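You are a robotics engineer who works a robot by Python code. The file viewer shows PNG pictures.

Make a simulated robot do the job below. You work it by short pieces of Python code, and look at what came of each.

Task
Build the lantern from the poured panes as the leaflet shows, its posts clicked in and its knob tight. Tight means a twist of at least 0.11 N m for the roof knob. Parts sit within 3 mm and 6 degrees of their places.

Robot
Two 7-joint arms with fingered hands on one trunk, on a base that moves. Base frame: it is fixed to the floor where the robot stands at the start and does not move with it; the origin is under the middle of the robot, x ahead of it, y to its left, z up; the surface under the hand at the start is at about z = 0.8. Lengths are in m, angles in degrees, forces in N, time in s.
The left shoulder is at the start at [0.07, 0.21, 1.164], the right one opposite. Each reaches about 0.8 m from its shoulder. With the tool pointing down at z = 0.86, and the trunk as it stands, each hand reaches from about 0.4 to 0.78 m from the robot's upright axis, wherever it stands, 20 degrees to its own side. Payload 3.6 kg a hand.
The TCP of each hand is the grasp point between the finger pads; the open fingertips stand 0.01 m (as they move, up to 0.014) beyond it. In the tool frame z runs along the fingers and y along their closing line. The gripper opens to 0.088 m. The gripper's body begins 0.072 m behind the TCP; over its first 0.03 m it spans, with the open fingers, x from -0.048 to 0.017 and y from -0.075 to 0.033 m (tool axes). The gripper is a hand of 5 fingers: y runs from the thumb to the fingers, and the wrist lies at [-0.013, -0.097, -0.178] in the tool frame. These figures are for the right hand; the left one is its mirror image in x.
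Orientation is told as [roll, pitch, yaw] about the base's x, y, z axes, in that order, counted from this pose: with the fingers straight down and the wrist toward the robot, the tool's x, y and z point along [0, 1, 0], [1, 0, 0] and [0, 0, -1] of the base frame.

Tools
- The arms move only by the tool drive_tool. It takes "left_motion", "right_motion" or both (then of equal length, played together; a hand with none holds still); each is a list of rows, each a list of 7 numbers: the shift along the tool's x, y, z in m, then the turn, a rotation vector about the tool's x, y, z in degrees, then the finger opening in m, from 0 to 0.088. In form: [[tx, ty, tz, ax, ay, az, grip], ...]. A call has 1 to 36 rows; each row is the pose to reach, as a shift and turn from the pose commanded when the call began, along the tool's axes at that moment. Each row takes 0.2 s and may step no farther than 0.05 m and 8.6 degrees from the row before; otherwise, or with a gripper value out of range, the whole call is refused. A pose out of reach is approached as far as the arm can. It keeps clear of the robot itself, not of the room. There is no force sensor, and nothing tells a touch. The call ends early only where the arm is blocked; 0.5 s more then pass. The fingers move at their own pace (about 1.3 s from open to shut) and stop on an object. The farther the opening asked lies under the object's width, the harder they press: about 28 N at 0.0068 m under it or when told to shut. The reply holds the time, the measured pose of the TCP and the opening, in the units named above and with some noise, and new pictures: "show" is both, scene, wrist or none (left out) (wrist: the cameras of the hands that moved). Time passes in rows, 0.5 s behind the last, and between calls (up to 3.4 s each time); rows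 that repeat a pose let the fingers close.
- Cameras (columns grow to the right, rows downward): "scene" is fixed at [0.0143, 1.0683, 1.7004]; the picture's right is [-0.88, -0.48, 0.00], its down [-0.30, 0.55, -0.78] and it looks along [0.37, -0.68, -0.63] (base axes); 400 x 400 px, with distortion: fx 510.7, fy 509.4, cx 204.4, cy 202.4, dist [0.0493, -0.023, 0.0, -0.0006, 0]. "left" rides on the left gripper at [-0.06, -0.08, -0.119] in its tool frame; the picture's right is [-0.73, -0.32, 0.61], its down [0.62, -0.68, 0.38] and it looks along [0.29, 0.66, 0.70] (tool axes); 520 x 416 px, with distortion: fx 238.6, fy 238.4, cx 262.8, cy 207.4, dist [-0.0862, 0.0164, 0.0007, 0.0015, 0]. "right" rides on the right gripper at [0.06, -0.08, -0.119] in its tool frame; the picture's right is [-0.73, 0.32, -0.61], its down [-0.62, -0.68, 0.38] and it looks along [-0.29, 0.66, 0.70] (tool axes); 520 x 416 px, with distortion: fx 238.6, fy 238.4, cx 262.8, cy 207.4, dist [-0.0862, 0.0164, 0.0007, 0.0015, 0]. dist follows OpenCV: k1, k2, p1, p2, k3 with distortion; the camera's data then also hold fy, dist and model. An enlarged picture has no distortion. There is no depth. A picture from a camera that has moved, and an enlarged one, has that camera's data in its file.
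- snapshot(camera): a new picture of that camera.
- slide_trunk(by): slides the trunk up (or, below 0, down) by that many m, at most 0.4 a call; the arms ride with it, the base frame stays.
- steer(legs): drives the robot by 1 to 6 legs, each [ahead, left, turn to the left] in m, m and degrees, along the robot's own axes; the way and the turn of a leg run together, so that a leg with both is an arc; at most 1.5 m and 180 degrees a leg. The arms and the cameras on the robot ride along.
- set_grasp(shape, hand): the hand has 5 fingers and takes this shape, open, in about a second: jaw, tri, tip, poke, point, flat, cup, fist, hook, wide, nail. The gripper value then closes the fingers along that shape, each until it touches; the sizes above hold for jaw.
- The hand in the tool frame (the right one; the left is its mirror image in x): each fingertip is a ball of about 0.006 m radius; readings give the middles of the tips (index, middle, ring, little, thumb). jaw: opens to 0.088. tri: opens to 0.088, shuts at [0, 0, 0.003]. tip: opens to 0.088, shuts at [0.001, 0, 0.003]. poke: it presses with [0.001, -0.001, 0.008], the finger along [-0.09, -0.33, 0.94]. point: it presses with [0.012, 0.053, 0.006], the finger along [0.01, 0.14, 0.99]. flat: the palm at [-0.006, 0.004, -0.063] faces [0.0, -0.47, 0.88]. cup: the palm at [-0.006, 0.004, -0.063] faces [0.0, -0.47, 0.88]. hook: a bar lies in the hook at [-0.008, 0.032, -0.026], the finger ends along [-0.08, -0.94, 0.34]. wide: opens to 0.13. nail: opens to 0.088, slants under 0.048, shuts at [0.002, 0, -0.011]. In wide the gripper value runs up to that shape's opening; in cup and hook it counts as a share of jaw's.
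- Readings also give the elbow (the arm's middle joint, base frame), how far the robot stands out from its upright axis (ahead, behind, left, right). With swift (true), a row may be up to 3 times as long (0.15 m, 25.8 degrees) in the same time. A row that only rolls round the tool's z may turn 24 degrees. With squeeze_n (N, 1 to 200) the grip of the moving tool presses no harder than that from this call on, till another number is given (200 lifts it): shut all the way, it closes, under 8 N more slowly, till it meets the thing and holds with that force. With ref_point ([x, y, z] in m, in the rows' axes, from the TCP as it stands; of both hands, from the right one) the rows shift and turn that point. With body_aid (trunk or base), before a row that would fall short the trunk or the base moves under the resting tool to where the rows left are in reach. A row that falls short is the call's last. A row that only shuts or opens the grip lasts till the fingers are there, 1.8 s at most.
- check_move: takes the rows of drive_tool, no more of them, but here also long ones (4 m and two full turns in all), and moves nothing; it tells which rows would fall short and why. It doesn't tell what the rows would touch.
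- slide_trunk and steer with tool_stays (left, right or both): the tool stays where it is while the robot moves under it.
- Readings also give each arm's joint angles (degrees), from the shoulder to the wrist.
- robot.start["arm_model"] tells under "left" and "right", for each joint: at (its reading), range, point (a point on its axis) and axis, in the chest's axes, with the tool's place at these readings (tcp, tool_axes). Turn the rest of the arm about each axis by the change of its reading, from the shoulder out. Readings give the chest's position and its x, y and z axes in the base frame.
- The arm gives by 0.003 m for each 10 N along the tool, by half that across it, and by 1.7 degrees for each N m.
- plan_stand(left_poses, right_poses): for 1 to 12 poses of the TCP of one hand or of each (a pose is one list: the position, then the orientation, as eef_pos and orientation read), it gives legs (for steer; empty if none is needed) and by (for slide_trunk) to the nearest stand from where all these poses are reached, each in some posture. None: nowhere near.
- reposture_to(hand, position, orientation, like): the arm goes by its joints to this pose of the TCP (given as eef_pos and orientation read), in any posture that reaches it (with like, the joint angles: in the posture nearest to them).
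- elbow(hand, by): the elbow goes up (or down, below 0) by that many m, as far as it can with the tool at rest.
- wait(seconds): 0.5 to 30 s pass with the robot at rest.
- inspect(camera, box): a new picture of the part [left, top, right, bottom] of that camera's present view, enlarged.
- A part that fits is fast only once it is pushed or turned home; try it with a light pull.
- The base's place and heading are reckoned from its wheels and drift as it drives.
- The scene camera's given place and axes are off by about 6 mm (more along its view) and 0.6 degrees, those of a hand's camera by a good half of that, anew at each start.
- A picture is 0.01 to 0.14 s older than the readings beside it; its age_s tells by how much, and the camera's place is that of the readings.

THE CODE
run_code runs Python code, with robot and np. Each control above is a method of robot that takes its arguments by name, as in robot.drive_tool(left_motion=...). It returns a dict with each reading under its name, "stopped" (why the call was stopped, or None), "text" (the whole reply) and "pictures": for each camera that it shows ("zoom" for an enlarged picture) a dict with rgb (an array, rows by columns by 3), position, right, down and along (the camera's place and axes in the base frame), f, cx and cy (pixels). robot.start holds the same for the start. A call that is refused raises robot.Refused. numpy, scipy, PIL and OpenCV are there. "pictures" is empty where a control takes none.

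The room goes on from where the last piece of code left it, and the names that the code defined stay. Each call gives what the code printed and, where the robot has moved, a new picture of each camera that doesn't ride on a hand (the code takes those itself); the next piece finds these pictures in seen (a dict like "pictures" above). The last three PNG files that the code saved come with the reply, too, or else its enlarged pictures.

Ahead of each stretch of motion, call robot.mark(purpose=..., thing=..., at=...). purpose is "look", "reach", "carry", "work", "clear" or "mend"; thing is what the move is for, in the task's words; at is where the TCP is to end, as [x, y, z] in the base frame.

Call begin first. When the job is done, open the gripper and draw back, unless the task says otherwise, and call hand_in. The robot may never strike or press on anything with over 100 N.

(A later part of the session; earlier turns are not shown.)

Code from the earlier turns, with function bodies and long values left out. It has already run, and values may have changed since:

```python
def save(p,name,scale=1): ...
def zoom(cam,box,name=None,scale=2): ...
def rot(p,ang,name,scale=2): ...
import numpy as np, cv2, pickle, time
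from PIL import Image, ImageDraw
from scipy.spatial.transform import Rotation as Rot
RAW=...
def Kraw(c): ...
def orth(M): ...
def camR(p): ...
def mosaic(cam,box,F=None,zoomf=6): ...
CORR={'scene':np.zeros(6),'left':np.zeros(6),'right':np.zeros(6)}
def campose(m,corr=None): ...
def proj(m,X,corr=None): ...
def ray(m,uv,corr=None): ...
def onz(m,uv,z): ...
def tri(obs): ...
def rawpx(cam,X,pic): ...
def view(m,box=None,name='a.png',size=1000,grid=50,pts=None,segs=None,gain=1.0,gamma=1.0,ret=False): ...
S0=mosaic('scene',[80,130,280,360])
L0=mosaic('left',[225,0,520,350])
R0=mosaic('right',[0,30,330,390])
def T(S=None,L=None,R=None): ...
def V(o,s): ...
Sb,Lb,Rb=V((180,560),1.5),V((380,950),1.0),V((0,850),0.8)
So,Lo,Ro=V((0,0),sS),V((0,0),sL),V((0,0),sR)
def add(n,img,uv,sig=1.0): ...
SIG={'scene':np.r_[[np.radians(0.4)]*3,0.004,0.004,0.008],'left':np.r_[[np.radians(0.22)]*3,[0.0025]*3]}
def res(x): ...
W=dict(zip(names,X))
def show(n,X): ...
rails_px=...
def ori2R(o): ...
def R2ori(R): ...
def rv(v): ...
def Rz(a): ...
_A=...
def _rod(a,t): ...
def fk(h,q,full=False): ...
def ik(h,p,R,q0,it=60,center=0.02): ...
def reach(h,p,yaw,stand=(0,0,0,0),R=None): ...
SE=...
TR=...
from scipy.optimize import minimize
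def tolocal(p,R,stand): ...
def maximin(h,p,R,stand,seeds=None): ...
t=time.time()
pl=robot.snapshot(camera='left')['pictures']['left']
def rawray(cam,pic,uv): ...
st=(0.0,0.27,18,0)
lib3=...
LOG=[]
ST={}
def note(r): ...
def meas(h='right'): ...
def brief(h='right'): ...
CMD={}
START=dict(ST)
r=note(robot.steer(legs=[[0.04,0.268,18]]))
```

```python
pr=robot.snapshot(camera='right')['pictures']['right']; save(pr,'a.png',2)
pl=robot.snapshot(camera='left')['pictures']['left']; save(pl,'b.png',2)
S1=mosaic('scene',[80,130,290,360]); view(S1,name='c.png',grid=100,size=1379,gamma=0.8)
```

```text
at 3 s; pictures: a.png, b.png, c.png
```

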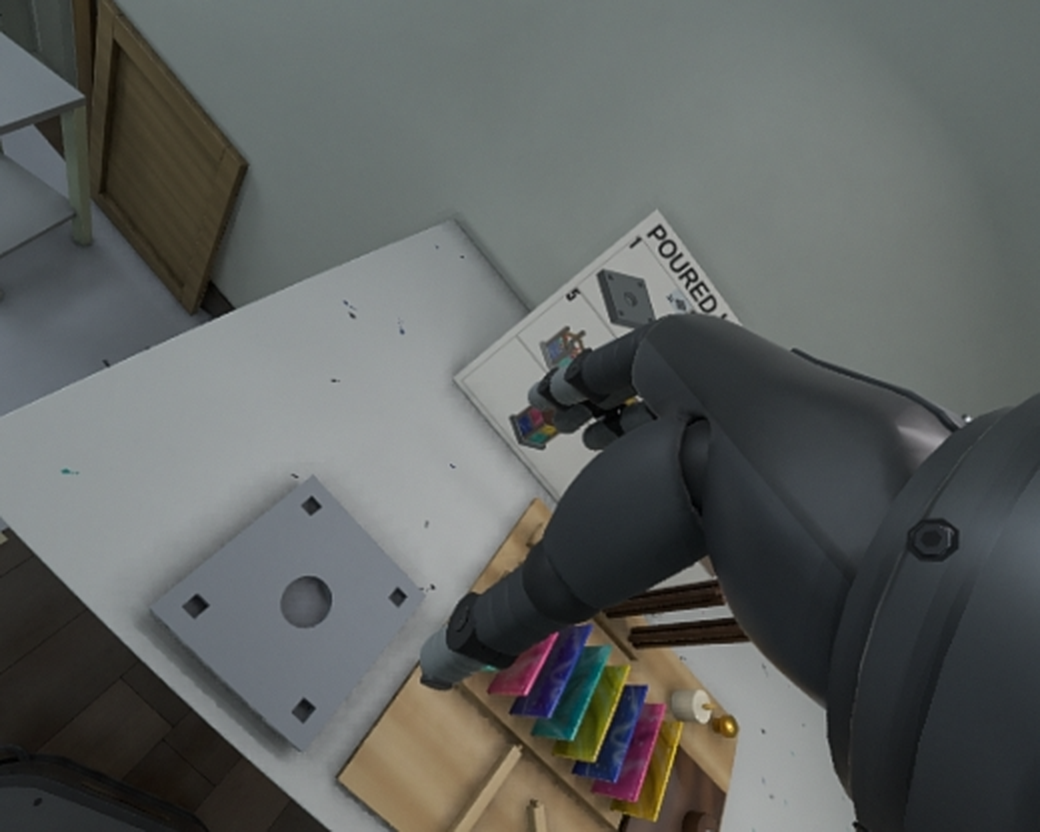

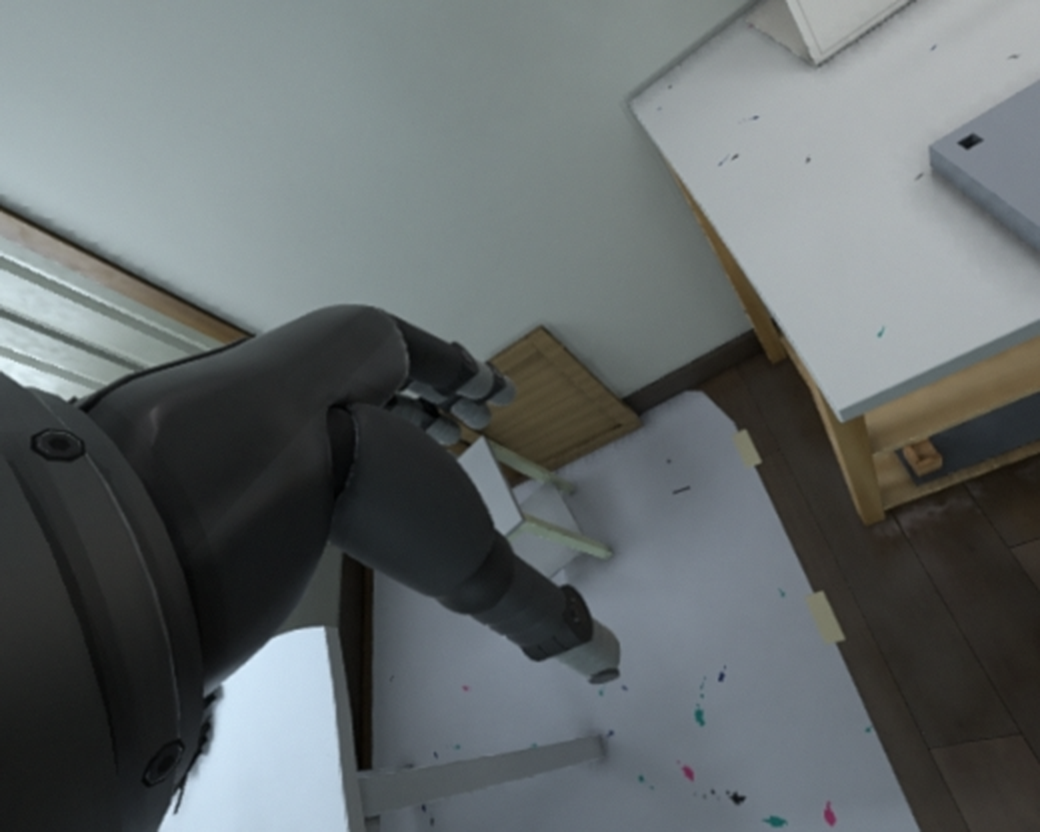

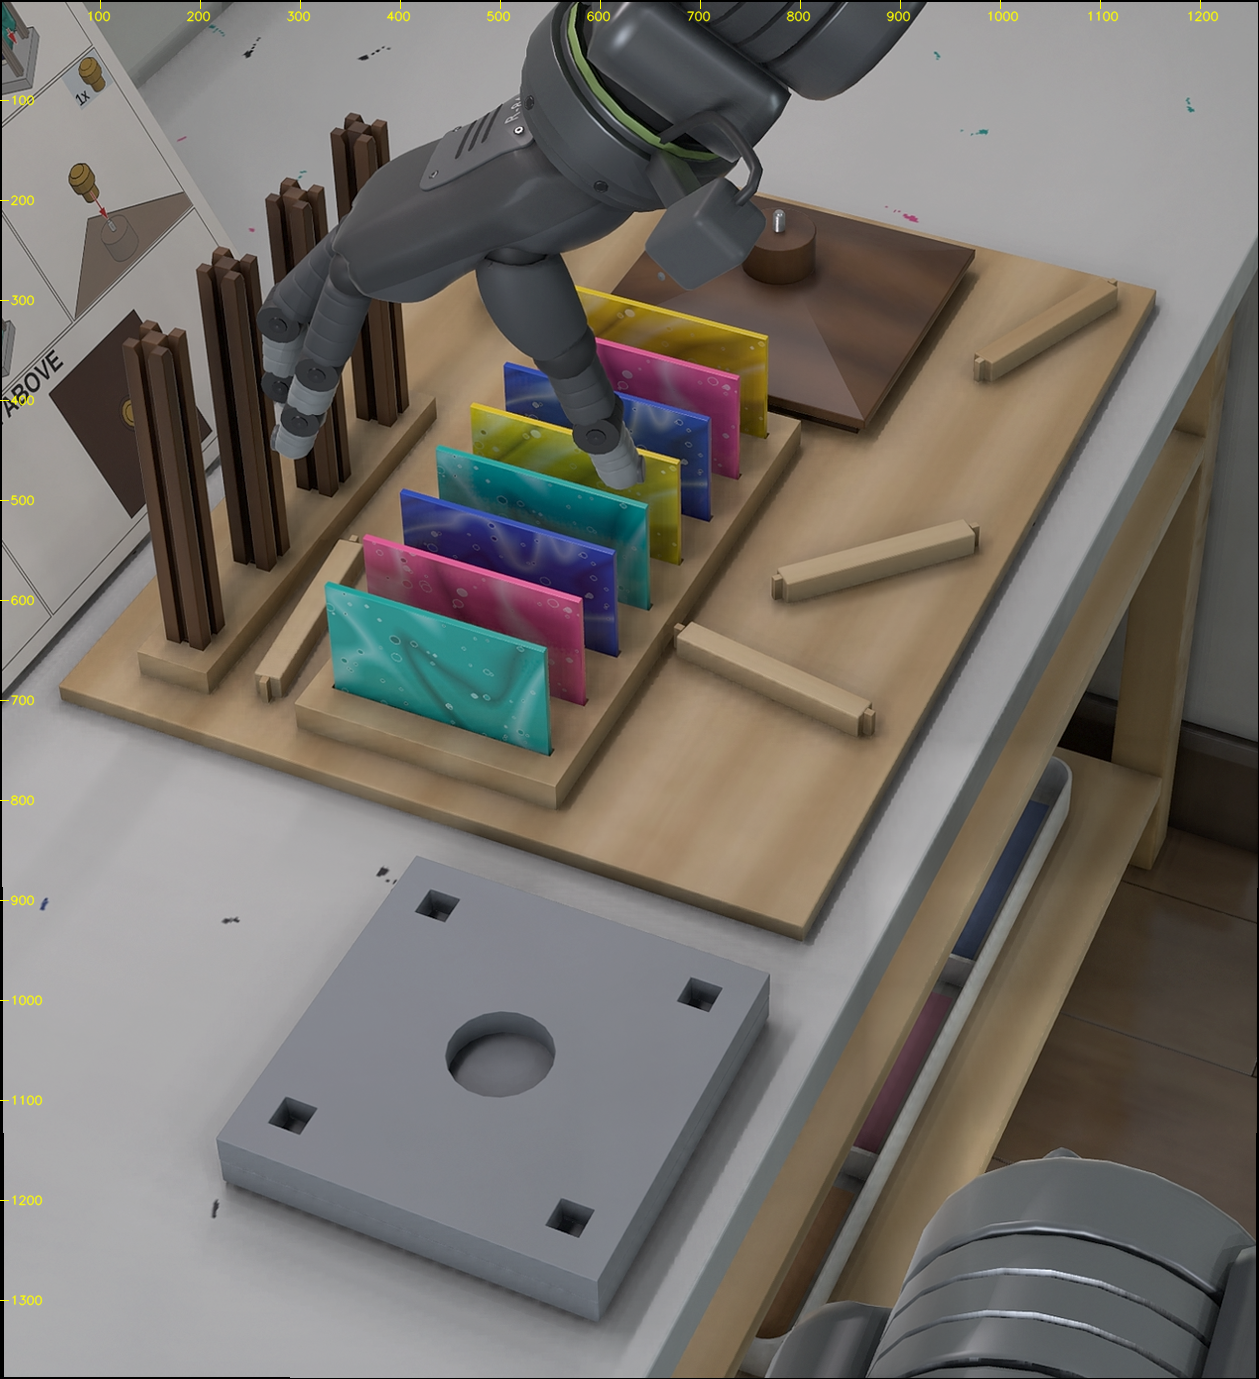

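```python
lib4=r'''
from scipy import ndimage as ndi
class Shape:
    def __init__(s): s.E=[]; s.N=[]; s.B=[]; s.C=[]
    def edge(s,a,b,n1,n2=None): s.E.append([a,b]); s.N.append([n1,n1 if n2 is None else n2])
    def box(s,lo,hi,edges='xyz',skip_bottom=False,occl=True):
        lo=np.array(lo,float); hi=np.array(hi,float)
        if occl: s.B.append((lo,hi))
        I=np.eye(3)
        for k in range(3):
            if 'xyz'[k] not in edges: continue
            i,j=(k+1)%3,(k+2)%3
            for si in (0,1):
                for sj in (0,1):
                    if skip_bottom and ((i==2 and si==0) or (j==2 and sj==0)): continue
                    a=lo.copy(); a[i]=(lo,hi)[si][i]; a[j]=(lo,hi)[sj][j]; b=a.copy(); b[k]=hi[k]
                    s.edge(a,b,I[i]*(2*si-1),I[j]*(2*sj-1))
    def rect(s,cx,cy,hx,hy,z,n=(0,0,1)):
        c=[(cx-hx,cy-hy,z),(cx+hx,cy-hy,z),(cx+hx,cy+hy,z),(cx-hx,cy+hy,z)]
        for i in range(4): s.edge(c[i],c[(i+1)%4],n)
    def circle(s,r,z,top=True,n=32,c=(0,0),hole=False):
        for i in range(n):
            a,b=2*np.pi*i/n,2*np.pi*(i+1)/n; m=(a+b)/2; k=r/np.cos(np.pi/n)**0.67
            nz=(0,0,1 if top else -1)
            s.edge((c[0]+k*np.cos(a),c[1]+k*np.sin(a),z),(c[0]+k*np.cos(b),c[1]+k*np.sin(b),z),nz,nz if hole else (np.cos(m),np.sin(m),0))
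    def cyl(s,r,z0,z1,top=True,bottom=True,sil=True):
        if top: s.circle(r,z1,True)
        if bottom: s.circle(r,z0,False)
        if sil: s.C.append((r,z0,z1))
        k=r*0.7; s.B.append((np.array([-k,-k,z0]),np.array([k,k,z1])))
        for a,b in((0.92,0.38),(0.38,0.92)): s.B.append((np.array([-r*a,-r*b,z0]),np.array([r*a,r*b,z1])))
    def done(s): s.E=np.array(s.E,float); s.N=np.array(s.N,float); return s
def sh_base(d):
    a,h,o,hs,r=d; s=Shape(); s.box([-a,-a,-h],[a,a,0],skip_bottom=True)
    for x in(-1,1):
        for y in(-1,1): s.rect(x*o,y*o,hs,hs,0)
    s.circle(r,0,hole=True); return s.done()
def sh_slab(d):
    s=Shape(); s.box([-d[0],-d[1],-d[2]],[d[0],d[1],0],skip_bottom=True); return s.done()
def sh_post(d,tenon=False):
    w,g,t,c,H=d[:5]; s=Shape()   # half width, half groove, inner edge of rib top, half core, height
    for x in(-1,1):
        for y in(-1,1):
            lo=[min(x*g,x*w),min(y*g,y*w),0]; hi=[max(x*g,x*w),max(y*g,y*w),H-0.004]; s.B.append((np.array(lo),np.array(hi)))
            s.edge((x*w,y*w,0),(x*w,y*w,H),(x,0,0),(0,y,0))
            s.edge((x*w,y*g,0),(x*w,y*g,H-0.006),(x,0,0),(x,0,0)); s.edge((x*g,y*w,0),(x*g,y*w,H-0.006),(0,y,0),(0,y,0))
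            s.edge((x*w,y*g,0),(x*w,y*w,0),(x,0,0),(0,0,-1)); s.edge((x*g,y*w,0),(x*w,y*w,0),(0,y,0),(0,0,-1))
            s.rect(x*(w+t)/2,y*(w+t)/2,(w-t)/2,(w-t)/2,H)
    s.B.append((np.array([-c,-c,0]),np.array([c,c,H]))); s.rect(0,0,c,c,H)
    if tenon: s.box([-d[5],-d[5],-d[6]],[d[5],d[5],0])
    return s.done()
def sh_postT(d): return sh_post(d,True)
def sh_pane(d):
    s=Shape(); s.box([-d[0],-d[1],-d[2]],[d[0],d[1],0]); return s.done()
def sh_rail(d):
    L,w,h,LT,wt,zt=d; s=Shape(); s.box([-L,-w,-h],[L,w,0])
    s.box([L,-wt,-h+zt],[LT,wt,-zt]); s.box([-LT,-wt,-h+zt],[-L,wt,-zt]); return s.done()
def sh_candle(d):
    s=Shape(); s.cyl(d[0],0,d[1]); return s.done()
SHAPES=dict(base=sh_base,slab=sh_slab,post=sh_post,postT=sh_postT,pane=sh_pane,rail=sh_rail,candle=sh_candle)
PAR={}; OBJ={}      # PAR['d:kind'] dims, PAR['o:name'] = [x,y,z,rx,ry,yaw] (m, rad), OBJ[name]=(shape,dimskey)
def poseR(v): return rv([v[3],v[4],0])@rv([0,0,v[5]])
def setpose(n,p,R):
    z=R[:,2]; ax=np.cross([0,0,1],z); sn=np.linalg.norm(ax); t=ax/sn*np.arctan2(sn,z[2]) if sn>1e-12 else np.zeros(3)
    Q=rv(t).T@R; PAR['o:'+n]=np.r_[p,t[0],t[1],np.arctan2(Q[1,0],Q[0,0])]
def getpose(n): v=PAR['o:'+n]; return v[:3].copy(),poseR(v)
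_sc={}
def shape(n,P=None):
    P=P or PAR; k,dk=OBJ[n]; key=(k,tuple(P[dk]))
    if key not in _sc:
        if len(_sc)>3000: _sc.clear()
        _sc[key]=SHAPES[k](P[dk])
    return _sc[key]
def cpose(m,P=None):
    P=P or PAR; c=P['c:'+m['cam']]
    if '_R' not in m: m['_R']=camR(m)
    R=m['_R']; p=np.array(m['position'])
    a=P.get('v:'+m.get('id',''))
    if a is not None:      # noise of the reading: turn about the TCP, shift
        t=m.get('tcp',p); Q=rv(a[:3]); p=t+Q@(p-t)+a[3:]; R=Q@R
    p=p+R@c[3:]; R=R@rv(c[:3])
    if m.get('old'):
        w=P['w:old']; Q=rv([0,0,w[2]]); o=np.array([0.5,0.3,0]); p=o+Q@(p-o)+np.r_[w[:2],0]; R=Q@R
    return p,R
def campose(m,corr=None): return cpose(m)
def prj(m,X,cp):
    q=(X-cp[0])@cp[1]; return np.stack([m['cx']+m['f']*q[...,0]/q[...,2],m['cy']+m['f']*q[...,1]/q[...,2]],-1)
def wedges(n,C,P=None):
    P=P or PAR; s=shape(n,P); v=P['o:'+n]; R=poseR(v); E=s.E; N=s.N
    if s.C:
        cl=R.T@(C-v[:3]); D=np.hypot(cl[0],cl[1]); a0=np.arctan2(cl[1],cl[0]); ex=[]; nx=[]
        for r,z0,z1 in s.C:
            for sg in(-1,1):
                a=a0+sg*np.arccos(min(1,r/D)); ex.append([[r*np.cos(a),r*np.sin(a),z0],[r*np.cos(a),r*np.sin(a),z1]]); nx.append([[cl[0]/D,cl[1]/D,0]]*2)
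        E=np.concatenate([E,ex]); N=np.concatenate([N,nx])
    return E@R.T+v[:3],N@R.T
def occluded(X,C,names,caps=None,eps=0.0004):
    oc=np.zeros(len(X),bool)
    for n in names:
        v=PAR['o:'+n]; R=poseR(v); x=(X-v[:3])@R; c=(C-v[:3])@R; d=c-x; L=np.linalg.norm(d,axis=1); d=d/L[:,None]; d=np.where(np.abs(d)<1e-9,1e-9,d)
        for lo,hi in shape(n).B:
            t1=(lo+0.0001-x)/d; t2=(hi-0.0001-x)/d; tn=np.minimum(t1,t2).max(1); tf=np.maximum(t1,t2).min(1)
            oc|=(tf>np.maximum(tn,eps))&(tn<L)
    if caps is not None:
        d=C-X; L=np.linalg.norm(d,axis=1); d=d/L[:,None]
        for c,r in caps:
            t=np.clip(((c-X)*d).sum(1),0,L-0.025); oc|=np.linalg.norm(X+d*t[:,None]-c,axis=1)<r
    return oc
def samples(m,n,step=6,occ=None,minlen=5):
    cp=cpose(m); E,N=wedges(n,cp[0]); mid=E.mean(1); vd=cp[0]-mid; vd/=np.linalg.norm(vd,axis=1)[:,None]
    vis=((N*vd[:,None]).sum(2)>0.03).any(1)&((((E-cp[0])@cp[1])[...,2]>0.02).all(1))
    U=prj(m,E,cp); Ln=np.linalg.norm(U[:,1]-U[:,0],axis=1); I=[];T=[]
    for i in np.where(vis&(Ln>minlen)&(Ln<6000))[0]:
        k=max(1,int((Ln[i]-4)/step)); I+=[i]*k; mg=min(0.3,2.5/Ln[i]); T+=list(mg+(1-2*mg)*(np.arange(k)+0.5)/k)
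    I=np.array(I,int); T=np.array(T)
    if len(I)==0: return I,T,np.zeros((0,2)),np.zeros((0,2))
    X=E[I,0]+(E[I,1]-E[I,0])*T[:,None]; u=prj(m,X,cp); tg=(U[I,1]-U[I,0])/Ln[I,None]
    H,W_=m['rgb'].shape[:2]; ok=(u[:,0]>6)&(u[:,1]>6)&(u[:,0]<W_-7)&(u[:,1]<H-7)
    if '_valid' not in m:
        m['_valid']=cv2.erode((m['rgb'].max(2)>0).astype(np.uint8)|cv2.morphologyEx((m['rgb'].max(2)>0).astype(np.uint8),cv2.MORPH_CLOSE,np.ones((15,15),np.uint8)),np.ones((13,13),np.uint8))>0
    ok[ok]&=m['_valid'][u[ok,1].astype(int),u[ok,0].astype(int)]
    ok[ok]&=~occluded(X[ok],cp[0],occ if occ is not None else m.get('objs',list(OBJ)),m.get('caps'))
    return I[ok],T[ok],u[ok],tg[ok]
def fimg(m):
    if '_f' not in m: m['_f']=cv2.GaussianBlur((255*(m['rgb']/255.)**0.75).astype(np.float32),(0,0),0.7)
    return m['_f']
def match(m,n,R=5,step=6,thr=2.0):
    I,T,u,tg=samples(m,n,step)
    if len(I)==0: return None
    nr=np.stack([-tg[:,1],tg[:,0]],1); ds=0.5; s=np.arange(-R-1.5,R+1.51,ds); a=np.arange(-2.5,2.6,1.0)
    G=u[:,None,None,:]+s[None,:,None,None]*nr[:,None,None,:]+a[None,None,:,None]*tg[:,None,None,:]
    f=fimg(m); pr=np.stack([ndi.map_coordinates(f[...,c],[G[...,1],G[...,0]],order=1,mode='nearest') for c in range(3)],-1).mean(2)
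    g=np.linalg.norm(pr[:,2:]-pr[:,:-2],axis=2)/np.sqrt(3); s=s[1:-1]
    pk=(g[:,1:-1]>=g[:,:-2])&(g[:,1:-1]>g[:,2:]); sc=np.where(pk,np.minimum(g[:,1:-1],12)**0.7*np.exp(-0.5*(s[1:-1]/(0.8*R))**2),0)
    k=sc.argmax(1)+1; ar=np.arange(len(k)); g0,g1,g2=g[ar,k-1],g[ar,k],g[ar,k+1]
    off=s[k]+ds*0.5*(g0-g2)/np.minimum(g0-2*g1+g2,-1e-6); ok=(sc.max(1)>0)&(g1>thr)
    w=np.clip(g1/8,0.25,1)
    return dict(m=m,n=n,I=I[ok],T=T[ok],u=(u+nr*off[:,None])[ok],nr=nr[ok],w=w[ok],tot=len(I))
def eres(c,P):
    cp=cpose(c['m'],P); E,_=wedges(c['n'],cp[0],P); X=E[c['I'],0]+(E[c['I'],1]-E[c['I'],0])*c['T'][:,None]
    return ((prj(c['m'],X,cp)-c['u'])*c['nr']).sum(1)
def fit(pairs,free,prior=None,Rs=(6,4,3,2),sig=1.5,step=6,extra=None,verbose=True,it=3,tie=None):
    """pairs: [(view,object)], free: {key: indices}, prior: {key:(mean,sigma)}; tie(P) fills dependent keys; extra(P) more residuals"""
    prior=prior or {}; idx=[(k,i) for k in free for i in free[k]]
    def mk(P):
        if tie: tie(P)
        return P
    def pri(P):
        r=[np.zeros(0)]+[((P[k]-np.array(mu))/np.array(sg)) for k,(mu,sg) in prior.items()]
        if extra: r.append(extra(P))
        return np.concatenate(r)
    mk(PAR)
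    for R in Rs:
        cs=[c for c in (match(m,n,R,step) for m,n in pairs) if c is not None and len(c['I'])]
        deps=[{'o:'+c['n'],OBJ[c['n']][1],'c:'+c['m']['cam'],'v:'+c['m'].get('id',''),'w:old' if c['m'].get('old') else ''} for c in cs]
        for _ in range(it):
            r0=[eres(c,PAR) for c in cs]; p0=pri(PAR); off=np.cumsum([0]+[len(r) for r in r0])
            sc=max(0.6,R/4); w=np.concatenate([c['w']/sig/np.sqrt(1+(r/sc)**2) for c,r in zip(cs,r0)]+[np.ones(len(p0))])
            J=np.zeros((off[-1]+len(p0),len(idx)))
            for j,(k,i) in enumerate(idx):
                P=dict(PAR); P[k]=PAR[k].copy(); P[k][i]+=1e-5; mk(P)
                ch={q for q in P if P[q] is not PAR[q] and not np.array_equal(P[q],PAR[q])}
                for a,c in enumerate(cs):
                    if deps[a]&ch: J[off[a]:off[a+1],j]=(eres(c,P)-r0[a])/1e-5
                J[off[-1]:,j]=(pri(P)-p0)/1e-5
            A=J*w[:,None]; Hs=A.T@A+np.eye(len(idx))*1/0.05**2; dx=-np.linalg.solve(Hs,A.T@(np.concatenate(r0+[p0])*w))
            for k in free: PAR[k]=PAR[k].copy()
            for (k,i),d in zip(idx,dx): PAR[k][i]+=d
            mk(PAR)
    sd=np.sqrt(np.diag(np.linalg.inv(Hs))); SD={}
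    for (k,i),d in zip(idx,sd): SD.setdefault(k,[]).append(d)
    if verbose:
        by={}
        for c in cs: by.setdefault((c['m'].get('id'),c['n'] if verbose==2 else ''),[]).append((eres(c,PAR),c['tot']))
        print('  '.join('%s%s: %d/%d med %.2f'%(k[0],':'+k[1] if k[1] else '',sum((np.abs(r)<1.2).sum() for r,t in v),sum(t for r,t in v),np.median(np.abs(np.concatenate([r for r,t in v])))) for k,v in by.items()))
    return SD
def overlay(m,names,box=None,name='a.png',size=1000,gamma=0.7,ret=False,margin=40,pts=None):
    segs=[]; al=[]
    for n in names:
        I,T,u,tg=samples(m,n,step=5,minlen=2); al+=list(u)
        segs+=[(a-1.0*t,a+1.0*t,(0,255,0)) for a,t in zip(u,tg)]
    if box is None and len(al):
        al=np.array(al); box=np.r_[al.min(0)-margin,al.max(0)+margin]
    return view(m,box,name,size,grid=50,segs=segs,gamma=gamma,ret=ret,pts=pts)
def side(ims,name='a.png'):
    H=max(i.shape[0] for i in ims); Image.fromarray(np.hstack([np.pad(i,((0,H-i.shape[0]),(0,4),(0,0))) for i in ims])).save(name)
def pp(n):
    v=PAR['o:'+n]; return '%s xyz %s tilt %s yaw %.2f'%(n,np.round(v[:3],4),np.round(np.degrees(v[3:5]),2),np.degrees(v[5]))
'''
open('lib4.py','w').write(lib4); exec(lib4)
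for c in CORR: PAR['c:'+c]=CORR[c].copy()
PAR['w:old']=np.zeros(3)
S0['id']='S0';S1['id']='S1';L0['id']='L0';R0['id']='R0'
for m_ in (L0,R0): m_['old']=True
L0['tcp']=np.array(START['left_eef_pos']); R0['tcp']=np.array(START['right_eef_pos'])
R1=mosaic('right',[60,225,390,416]); R1['id']='R1'; R1['tcp']=meas()[0]
ya=np.radians(5.1)
def obj(n,k,dk,v): OBJ[n]=(k,dk); PAR['o:'+n]=np.array(v,float)
PAR['d:base']=np.array([0.075,0.025,0.0552,0.006,0.0192]); obj('base','base','d:base',[0.4381,0.4591,0.8225,0,0,ya])
PAR['d:post']=np.array([0.0089,0.0027,0.0045,0.0038,0.156,0.005,0.012])
for i in range(4): obj(f'post{i}','post','d:post',[*W[f'ptop{i}'][:2],0.8192,0,0,ya])
PAR['d:pane']=np.array([0.0495,0.002,0.066])
for i in range(8): obj(f'pane{i}','pane','d:pane',[*((W[f'pf{i}']+W[f'pn{i}'])/2),0,0,ya])
ex,ey=Rz(5.1)[:,0],Rz(5.1)[:,1]
NR=onz(R0,Rb((1192,1163)),0.8046); print(NR,(W['trayFR']-W['trayNL'])@ex,(W['trayFR']-W['trayNL'])@ey)
PAR['d:tray']=np.array([(W['trayFR']-W['trayNL'])@ex/2,-(W['trayFR']-W['trayNL'])@ey/2,0.008]); obj('tray','slab','d:tray',[*((W['trayFR']+W['trayNL'])/2),0,0,ya])
FR=onz(R0,Rb((1054,335)),0.8195); PAR['d:rack']=np.array([(FR-W['rackNL'])@ex/2,-(FR-W['rackNL'])@ey/2,0.015]); obj('rack','slab','d:rack',[*((FR+W['rackNL'])/2),0,0,ya])
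a_,b_=onz(S1,(139,655),0.8192),onz(S1,(435,397),0.8192); PAR['d:prack']=np.array([(a_-b_)@ex/2,(a_-b_)@ey/2,0.015]); obj('prack','slab','d:prack',[*((a_+b_)/2),0,0,ya])
PAR['d:rail']=np.array([0.0455,0.006,0.012,0.0492,0.0018,0.0005])
for k,v in rails_px.items():
    a,b=[onz(m_,u,0.8172) for m_,u in v]; obj(k,'rail','d:rail',[*((a+b)/2),0,0,np.arctan2(*(a-b)[1::-1])])
PAR['d:candle']=np.array([0.018,0.036]); obj('candle','candle','d:candle',[0.6936,0.0351,0.8046,0,0,0])
print({k:v for k,v in PAR.items() if k[0]=='d'})
overlay(S1,list(OBJ),name='a.png',size=1300); overlay(R1,list(OBJ),name='b.png',size=1400)
```

```text
[ 0.419  -0.1233  0.8046] 0.3425823158909588 -0.4615182427590284
{'d:base': array([0.075 , 0.025 , 0.0552, 0.006 , 0.0192]), 'd:post': array([0.0089, 0.0027, 0.0045, 0.0038, 0.156 , 0.005 , 0.012 ]), 'd:pane': array([0.0495, 0.002 , 0.066 ]), 'd:tray': array([0.1713, 0.2308, 0.008 ]), 'd:rack': array([0.0601, 0.1294, 0.015 ]), 'd:prack': array([0.0156, 0.1036, 0.015 ]), 'd:rail': array([0.0455, 0.006 , 0.012 , 0.0492, 0.0018, 0.0005]), 'd:candle': array([0.018, 0.036])}
at 3 s; pictures: a.png, b.png
```

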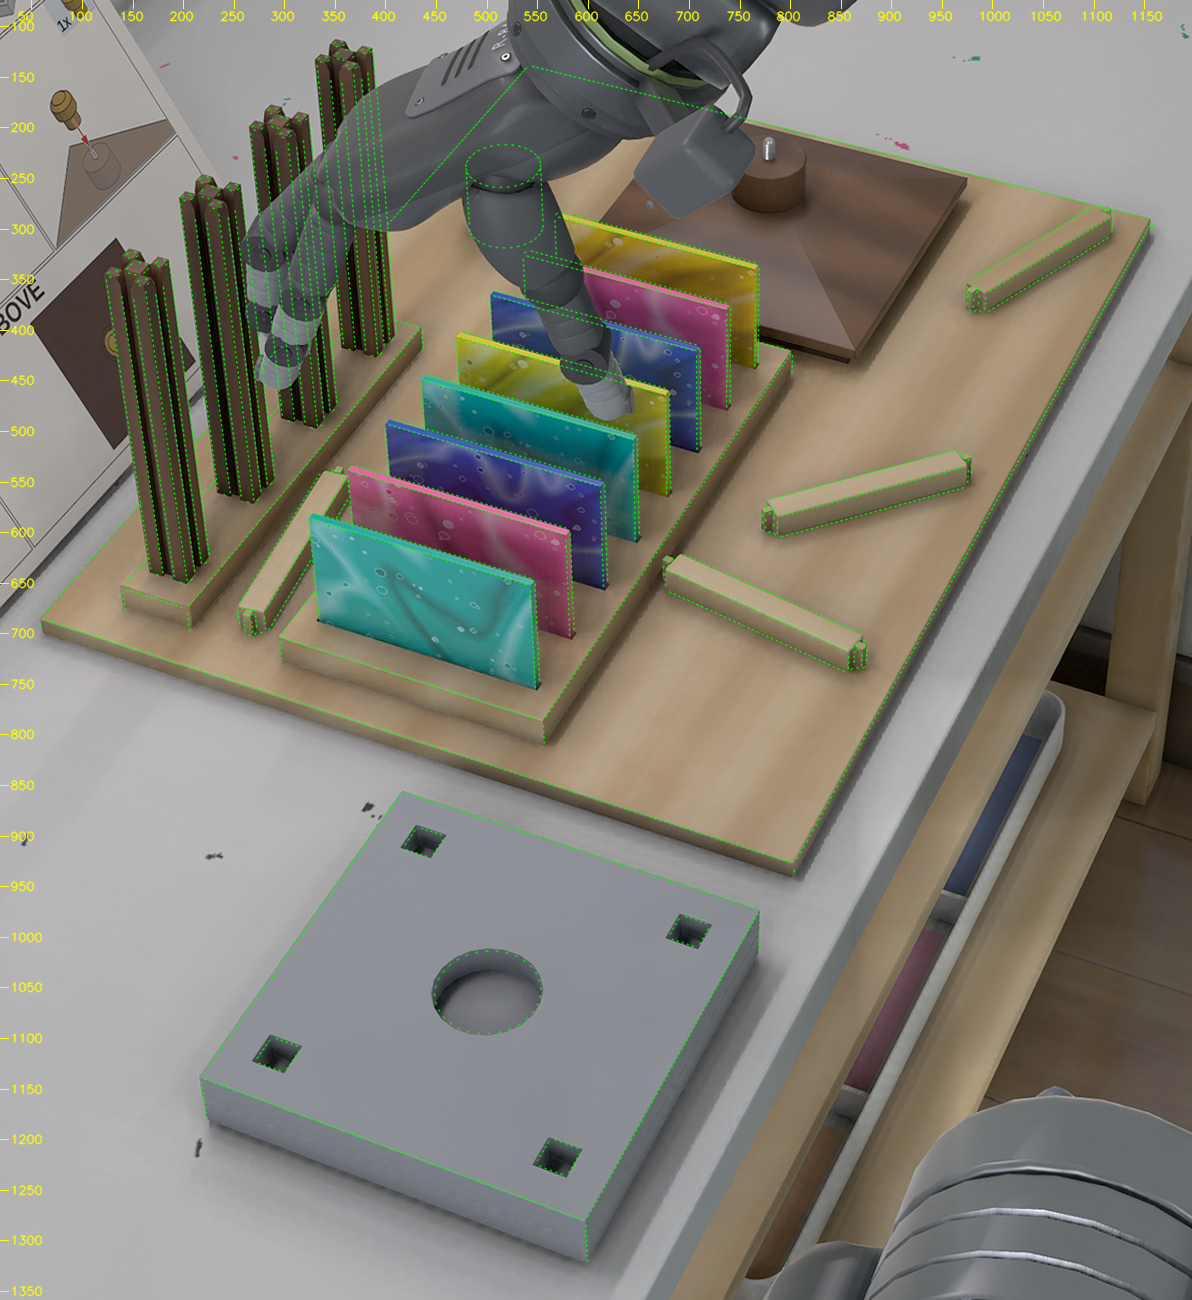

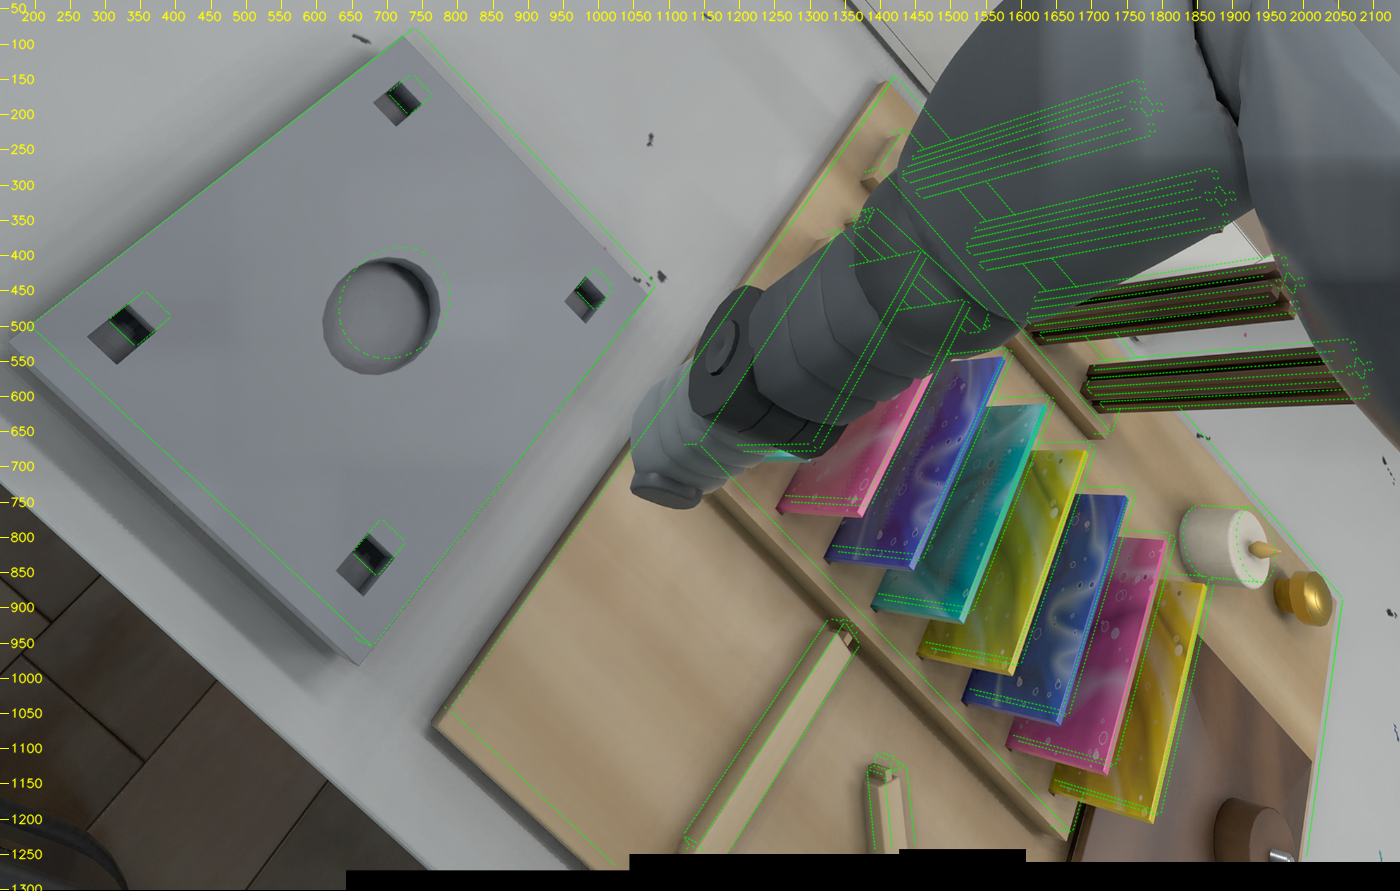

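```python
S0['old']=S1['old']=True
for m_ in (L0,R0,R1): PAR['v:'+m_['id']]=np.zeros(6)
def polymask(m,poly):
    samples(m,'base'); mk=m['_valid'].astype(np.uint8); cv2.fillPoly(mk,[np.array(poly,np.int32)],0); m['_valid']=mk>0
polymask(S1,[(250,300),(330,220),(380,160),(520,70),(520,0),(930,0),(820,110),(770,220),(700,295),(640,260),(570,250),(610,340),(655,470),(620,500),(585,470),(525,360),(475,290),(390,310),(310,465),(265,460)])
polymask(S0,[So(u) for u in [(385,430),(410,340),(480,270),(600,220),(680,130),(700,70),(850,10),(956,50),(956,320),(850,290),(750,360),(685,360),(720,510),(670,520),(625,365),(520,370),(460,450),(410,470)]])
f1=lambda u:(u[0]*1400/1400*1.418+150,u[1]*1.418+38)
polymask(R1,[f1(u) for u in [(620,500),(625,410),(730,275),(890,170),(900,100),(970,-20),(1420,-20),(1420,440),(1240,240),(1070,290),(930,385),(810,470),(690,520)]])
polymask(R0,[Ro(u) for u in [(645,920),(660,850),(730,775),(825,700),(830,640),(800,520),(870,445),(998,400),(998,790),(880,845),(780,900),(700,935)]])
ALL=list(OBJ)
fit([(R1,'base')],{'v:R1':range(6)},{'v:R1':(np.zeros(6),[0.01]*3+[0.01]*3)},Rs=(28,20,12,8,4))
fit([(R1,n) for n in ALL],{'v:R1':range(6)},{'v:R1':(np.zeros(6),[0.01]*3+[0.01]*3)},Rs=(5,3))
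print(PAR['v:R1'])
VS=np.r_[[np.radians(0.08)]*3,[0.0004]*3]
def campri(): return {'c:'+c:(np.zeros(6),SIG[c]) for c in SIG}
free={'c:scene':range(6),'c:left':range(6),'c:right':range(6),'w:old':range(3),'v:L0':range(6),'v:R0':range(6),'v:R1':range(6),
 'd:base':[0,1,2,3,4],'d:post':[0,1,2,3,4],'d:pane':[0,1],'d:tray':[0,1],'d:rack':[0,1],'d:prack':[0,1],'d:rail':range(5),'d:candle':[0,1]}
for n in ALL: free['o:'+n]=[0,1,2,5] if n!='candle' else [0,1,2]
for i in range(8): free[f'o:pane{i}']=[0,1,2,3,5]
prior=campri(); prior['w:old']=(np.zeros(3),[0.005,0.005,0.008])
for v in ('L0','R0','R1'): prior['v:'+v]=(np.zeros(6),VS)
def ex1(P):
    z=P['o:tray'][2]
    return np.array([(P['o:candle'][2]-z)/1e-4]+[(P['o:'+k][2]-P['d:rail'][2]-z)/2e-4 for k in ('r1','r2','r3','r4')]+[(P[f'o:post{i}'][2]-P['o:prack'][2])/2e-4 for i in range(4)])
t=time.time()
PAIRS=[(m_,n) for m_ in (S0,S1,L0,R0,R1) for n in ALL]
SD=fit(PAIRS,free,prior,Rs=(4,3,2),step=9,extra=ex1,it=2)
print(time.time()-t)
def report():
    for c in SIG: print(c,np.round(np.degrees(PAR['c:'+c][:3]),3),np.round(PAR['c:'+c][3:]*1000,2),'sd',np.round(np.degrees(SD['c:'+c][:3]),3),np.round(np.array(SD['c:'+c][3:])*1000,2))
    print('old',PAR['w:old'][:2]*1000,np.degrees(PAR['w:old'][2]))
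    for k in PAR:
        if k[0]=='v': print(k,np.round(np.degrees(PAR[k][:3]),2),np.round(PAR[k][3:]*1000,2))
        if k[0]=='d': print(k,np.round(PAR[k]*1000,2))
report()
for n in ALL: print(pp(n))
```

```text
R1: 424/590 med 0.13
R1: 1802/3343 med 0.99
[-0.003  -0.0043 -0.0049  0.0048  0.0012 -0.0005]
S0: 2141/2207 med 0.22  S1: 2015/2098 med 0.23  L0: 3558/3869 med 0.26  R0: 3437/3723 med 0.26  R1: 2112/2244 med 0.23
9.99123501777649
scene [ 0.395  0.437 -0.132] [ 2.26 -2.73  1.  ] sd [0.018 0.1   0.081] [2.35 1.83 5.45]
left [-0.064  0.063 -0.109] [0.28 1.95 1.09] sd [0.103 0.088 0.109] [1.7  1.72 1.65]
right [-0.15   0.226 -0.147] [ 1.32 -0.75  0.26] sd [0.094 0.073 0.101] [1.85 1.75 1.78]
old [-3.8601 -0.8861] 0.2964167678177349
d:base [75.36 19.09 55.35  6.5  20.07]
d:post [  9.04   2.23   4.01   3.64 156.66   5.    12.  ]
d:pane [49.47  1.63 66.  ]
d:tray [170.9 231.2   8. ]
d:rack [ 60.27 129.63  15.  ]
d:prack [ 16.   103.14  15.  ]
d:rail [45.38  5.82 11.64 49.47  1.59  0.5 ]
d:candle [19.03 34.52]
v:L0 [-0.01  0.    0.01] [-0.02  0.03 -0.04]
v:R0 [ 0.04  0.02 -0.  ] [ 0.   -0.01 -0.56]
v:R1 [-0.07 -0.04 -0.01] [0.02 0.01 0.58]
base xyz [0.4336 0.4578 0.8225] tilt [0. 0.] yaw 5.35
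post0 xyz [0.6717 0.324  0.819 ] tilt [0. 0.] yaw 5.37
post1 xyz [0.6771 0.269  0.819 ] tilt [0. 0.] yaw 5.62
post2 xyz [0.6824 0.2139 0.819 ] tilt [0. 0.] yaw 5.37
post3 xyz [0.6877 0.1588 0.819 ] tilt [0. 0.] yaw 5.17
pane0 xyz [0.5511 0.3173 0.8758] tilt [-0.05  0.  ] yaw 5.60
pane1 xyz [0.5541 0.2853 0.8759] tilt [-0.04  0.  ] yaw 5.60
pane2 xyz [0.5573 0.2532 0.8758] tilt [-0.05  0.  ] yaw 5.62
pane3 xyz [0.5603 0.2213 0.8759] tilt [-0.04  0.  ] yaw 5.59
pane4 xyz [0.5634 0.1893 0.876 ] tilt [-0.07  0.  ] yaw 5.60
pane5 xyz [0.5665 0.1572 0.8759] tilt [-0.  0.] yaw 5.64
pane6 xyz [0.5696 0.1251 0.8759] tilt [-0.04  0.  ] yaw 5.60
pane7 xyz [0.5727 0.0932 0.876 ] tilt [0.06 0.  ] yaw 5.54
tray xyz [0.5651 0.1217 0.8053] tilt [0. 0.] yaw 5.55
rack xyz [0.5621 0.2054 0.8192] tilt [0. 0.] yaw 5.55
prack xyz [0.6784 0.2417 0.8189] tilt [0. 0.] yaw 5.59
r1 xyz [0.4471 0.2226 0.817 ] tilt [0. 0.] yaw -4.16
r2 xyz [0.4433 0.1333 0.817 ] tilt [0. 0.] yaw 51.13
r3 xyz [ 0.4488 -0.0602  0.8169] tilt [0. 0.] yaw 72.09
r4 xyz [0.6398 0.2858 0.8172] tilt [0. 0.] yaw 101.71
candle xyz [0.6917 0.035  0.8053] tilt [0. 0.] yaw 0.00
at 3 s; pictures: none, as the robot has not moved
```

```python
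pickle.dump((S1,R1),open('m1.pkl','wb'))
def totool(X,pr=None):
    p,R=pr or meas(); return (np.asarray(X)-p)@R
def ontoolx(m,uv,x,pr=None):
    p,R=pr or meas(); P_,d=ray(m,uv); t=(x-(P_-p)@R[:,0])/(d@R[:,0]); return totool(P_+t*d,pr)
for nm,uv,x in [('th tip',(620,470),0),('th IP',(597,436),0.009),('th IPc',(599,425),0),('th MCP',(565,355),0),('th mid',(535,300),0),('th base',(520,262),0),('ix tip',(290,440),0.005),('ix DIP',(301,422),0.013),('ix PIP',(318,376),0.014),('ix MCP',(345,270),0.008),('mid PIP',(279,323),-0.004),('cam',(705,235),0.065)]:
    print(nm,ontoolx(S1,uv,x))
robot.mark(purpose='reach',thing='candle',at=[0.692,0.035,0.827])
r=note(robot.set_grasp(shape='tri',hand='right')); brief(); print(ST['right_fingertips'],ST['left_eef_pos'],ST['left_orientation'])
a=zoom('scene',[110,110,240,240],'a.png',2.5)
save(robot.snapshot(camera='right')['pictures']['right'],'b.png',2)
```

```text
th tip [-0.     -0.0504  0.0033]
th IP [ 0.009  -0.0459 -0.0161]
th IPc [-0.     -0.0443 -0.013 ]
th MCP [-0.     -0.0348 -0.0376]
th mid [-0.     -0.0265 -0.0563]
th base [ 0.     -0.0226 -0.0692]
ix tip [0.005  0.0509 0.0035]
ix DIP [ 0.013   0.0436 -0.0108]
ix PIP [ 0.014   0.0365 -0.0299]
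ix MCP [ 0.008   0.0272 -0.0651]
mid PIP [-0.004   0.0537 -0.0336]
cam [ 0.065  -0.0899 -0.1322]
t=3.8 stopped=None right pos [0.4246 0.4718 1.1237] ori [0.0, 0.1, 18.0] w 0.0865 q [123.8, 11.4, -99.5, 102.8, 84.6, -80.9, 92.3] chest z 1.1639
[[0.0068, 0.0492, 0.0015], [-0.0068, 0.05, 0.0028], [-0.0212, -0.0061, -0.0417], [-0.0313, -0.0071, -0.0466], [0.0006, -0.0503, 0.0008]] [0.1919, 0.8016, 1.0891] [-0.2, 0.1, 18.1]
at 4 s; pictures: scene, a.png, b.png
```

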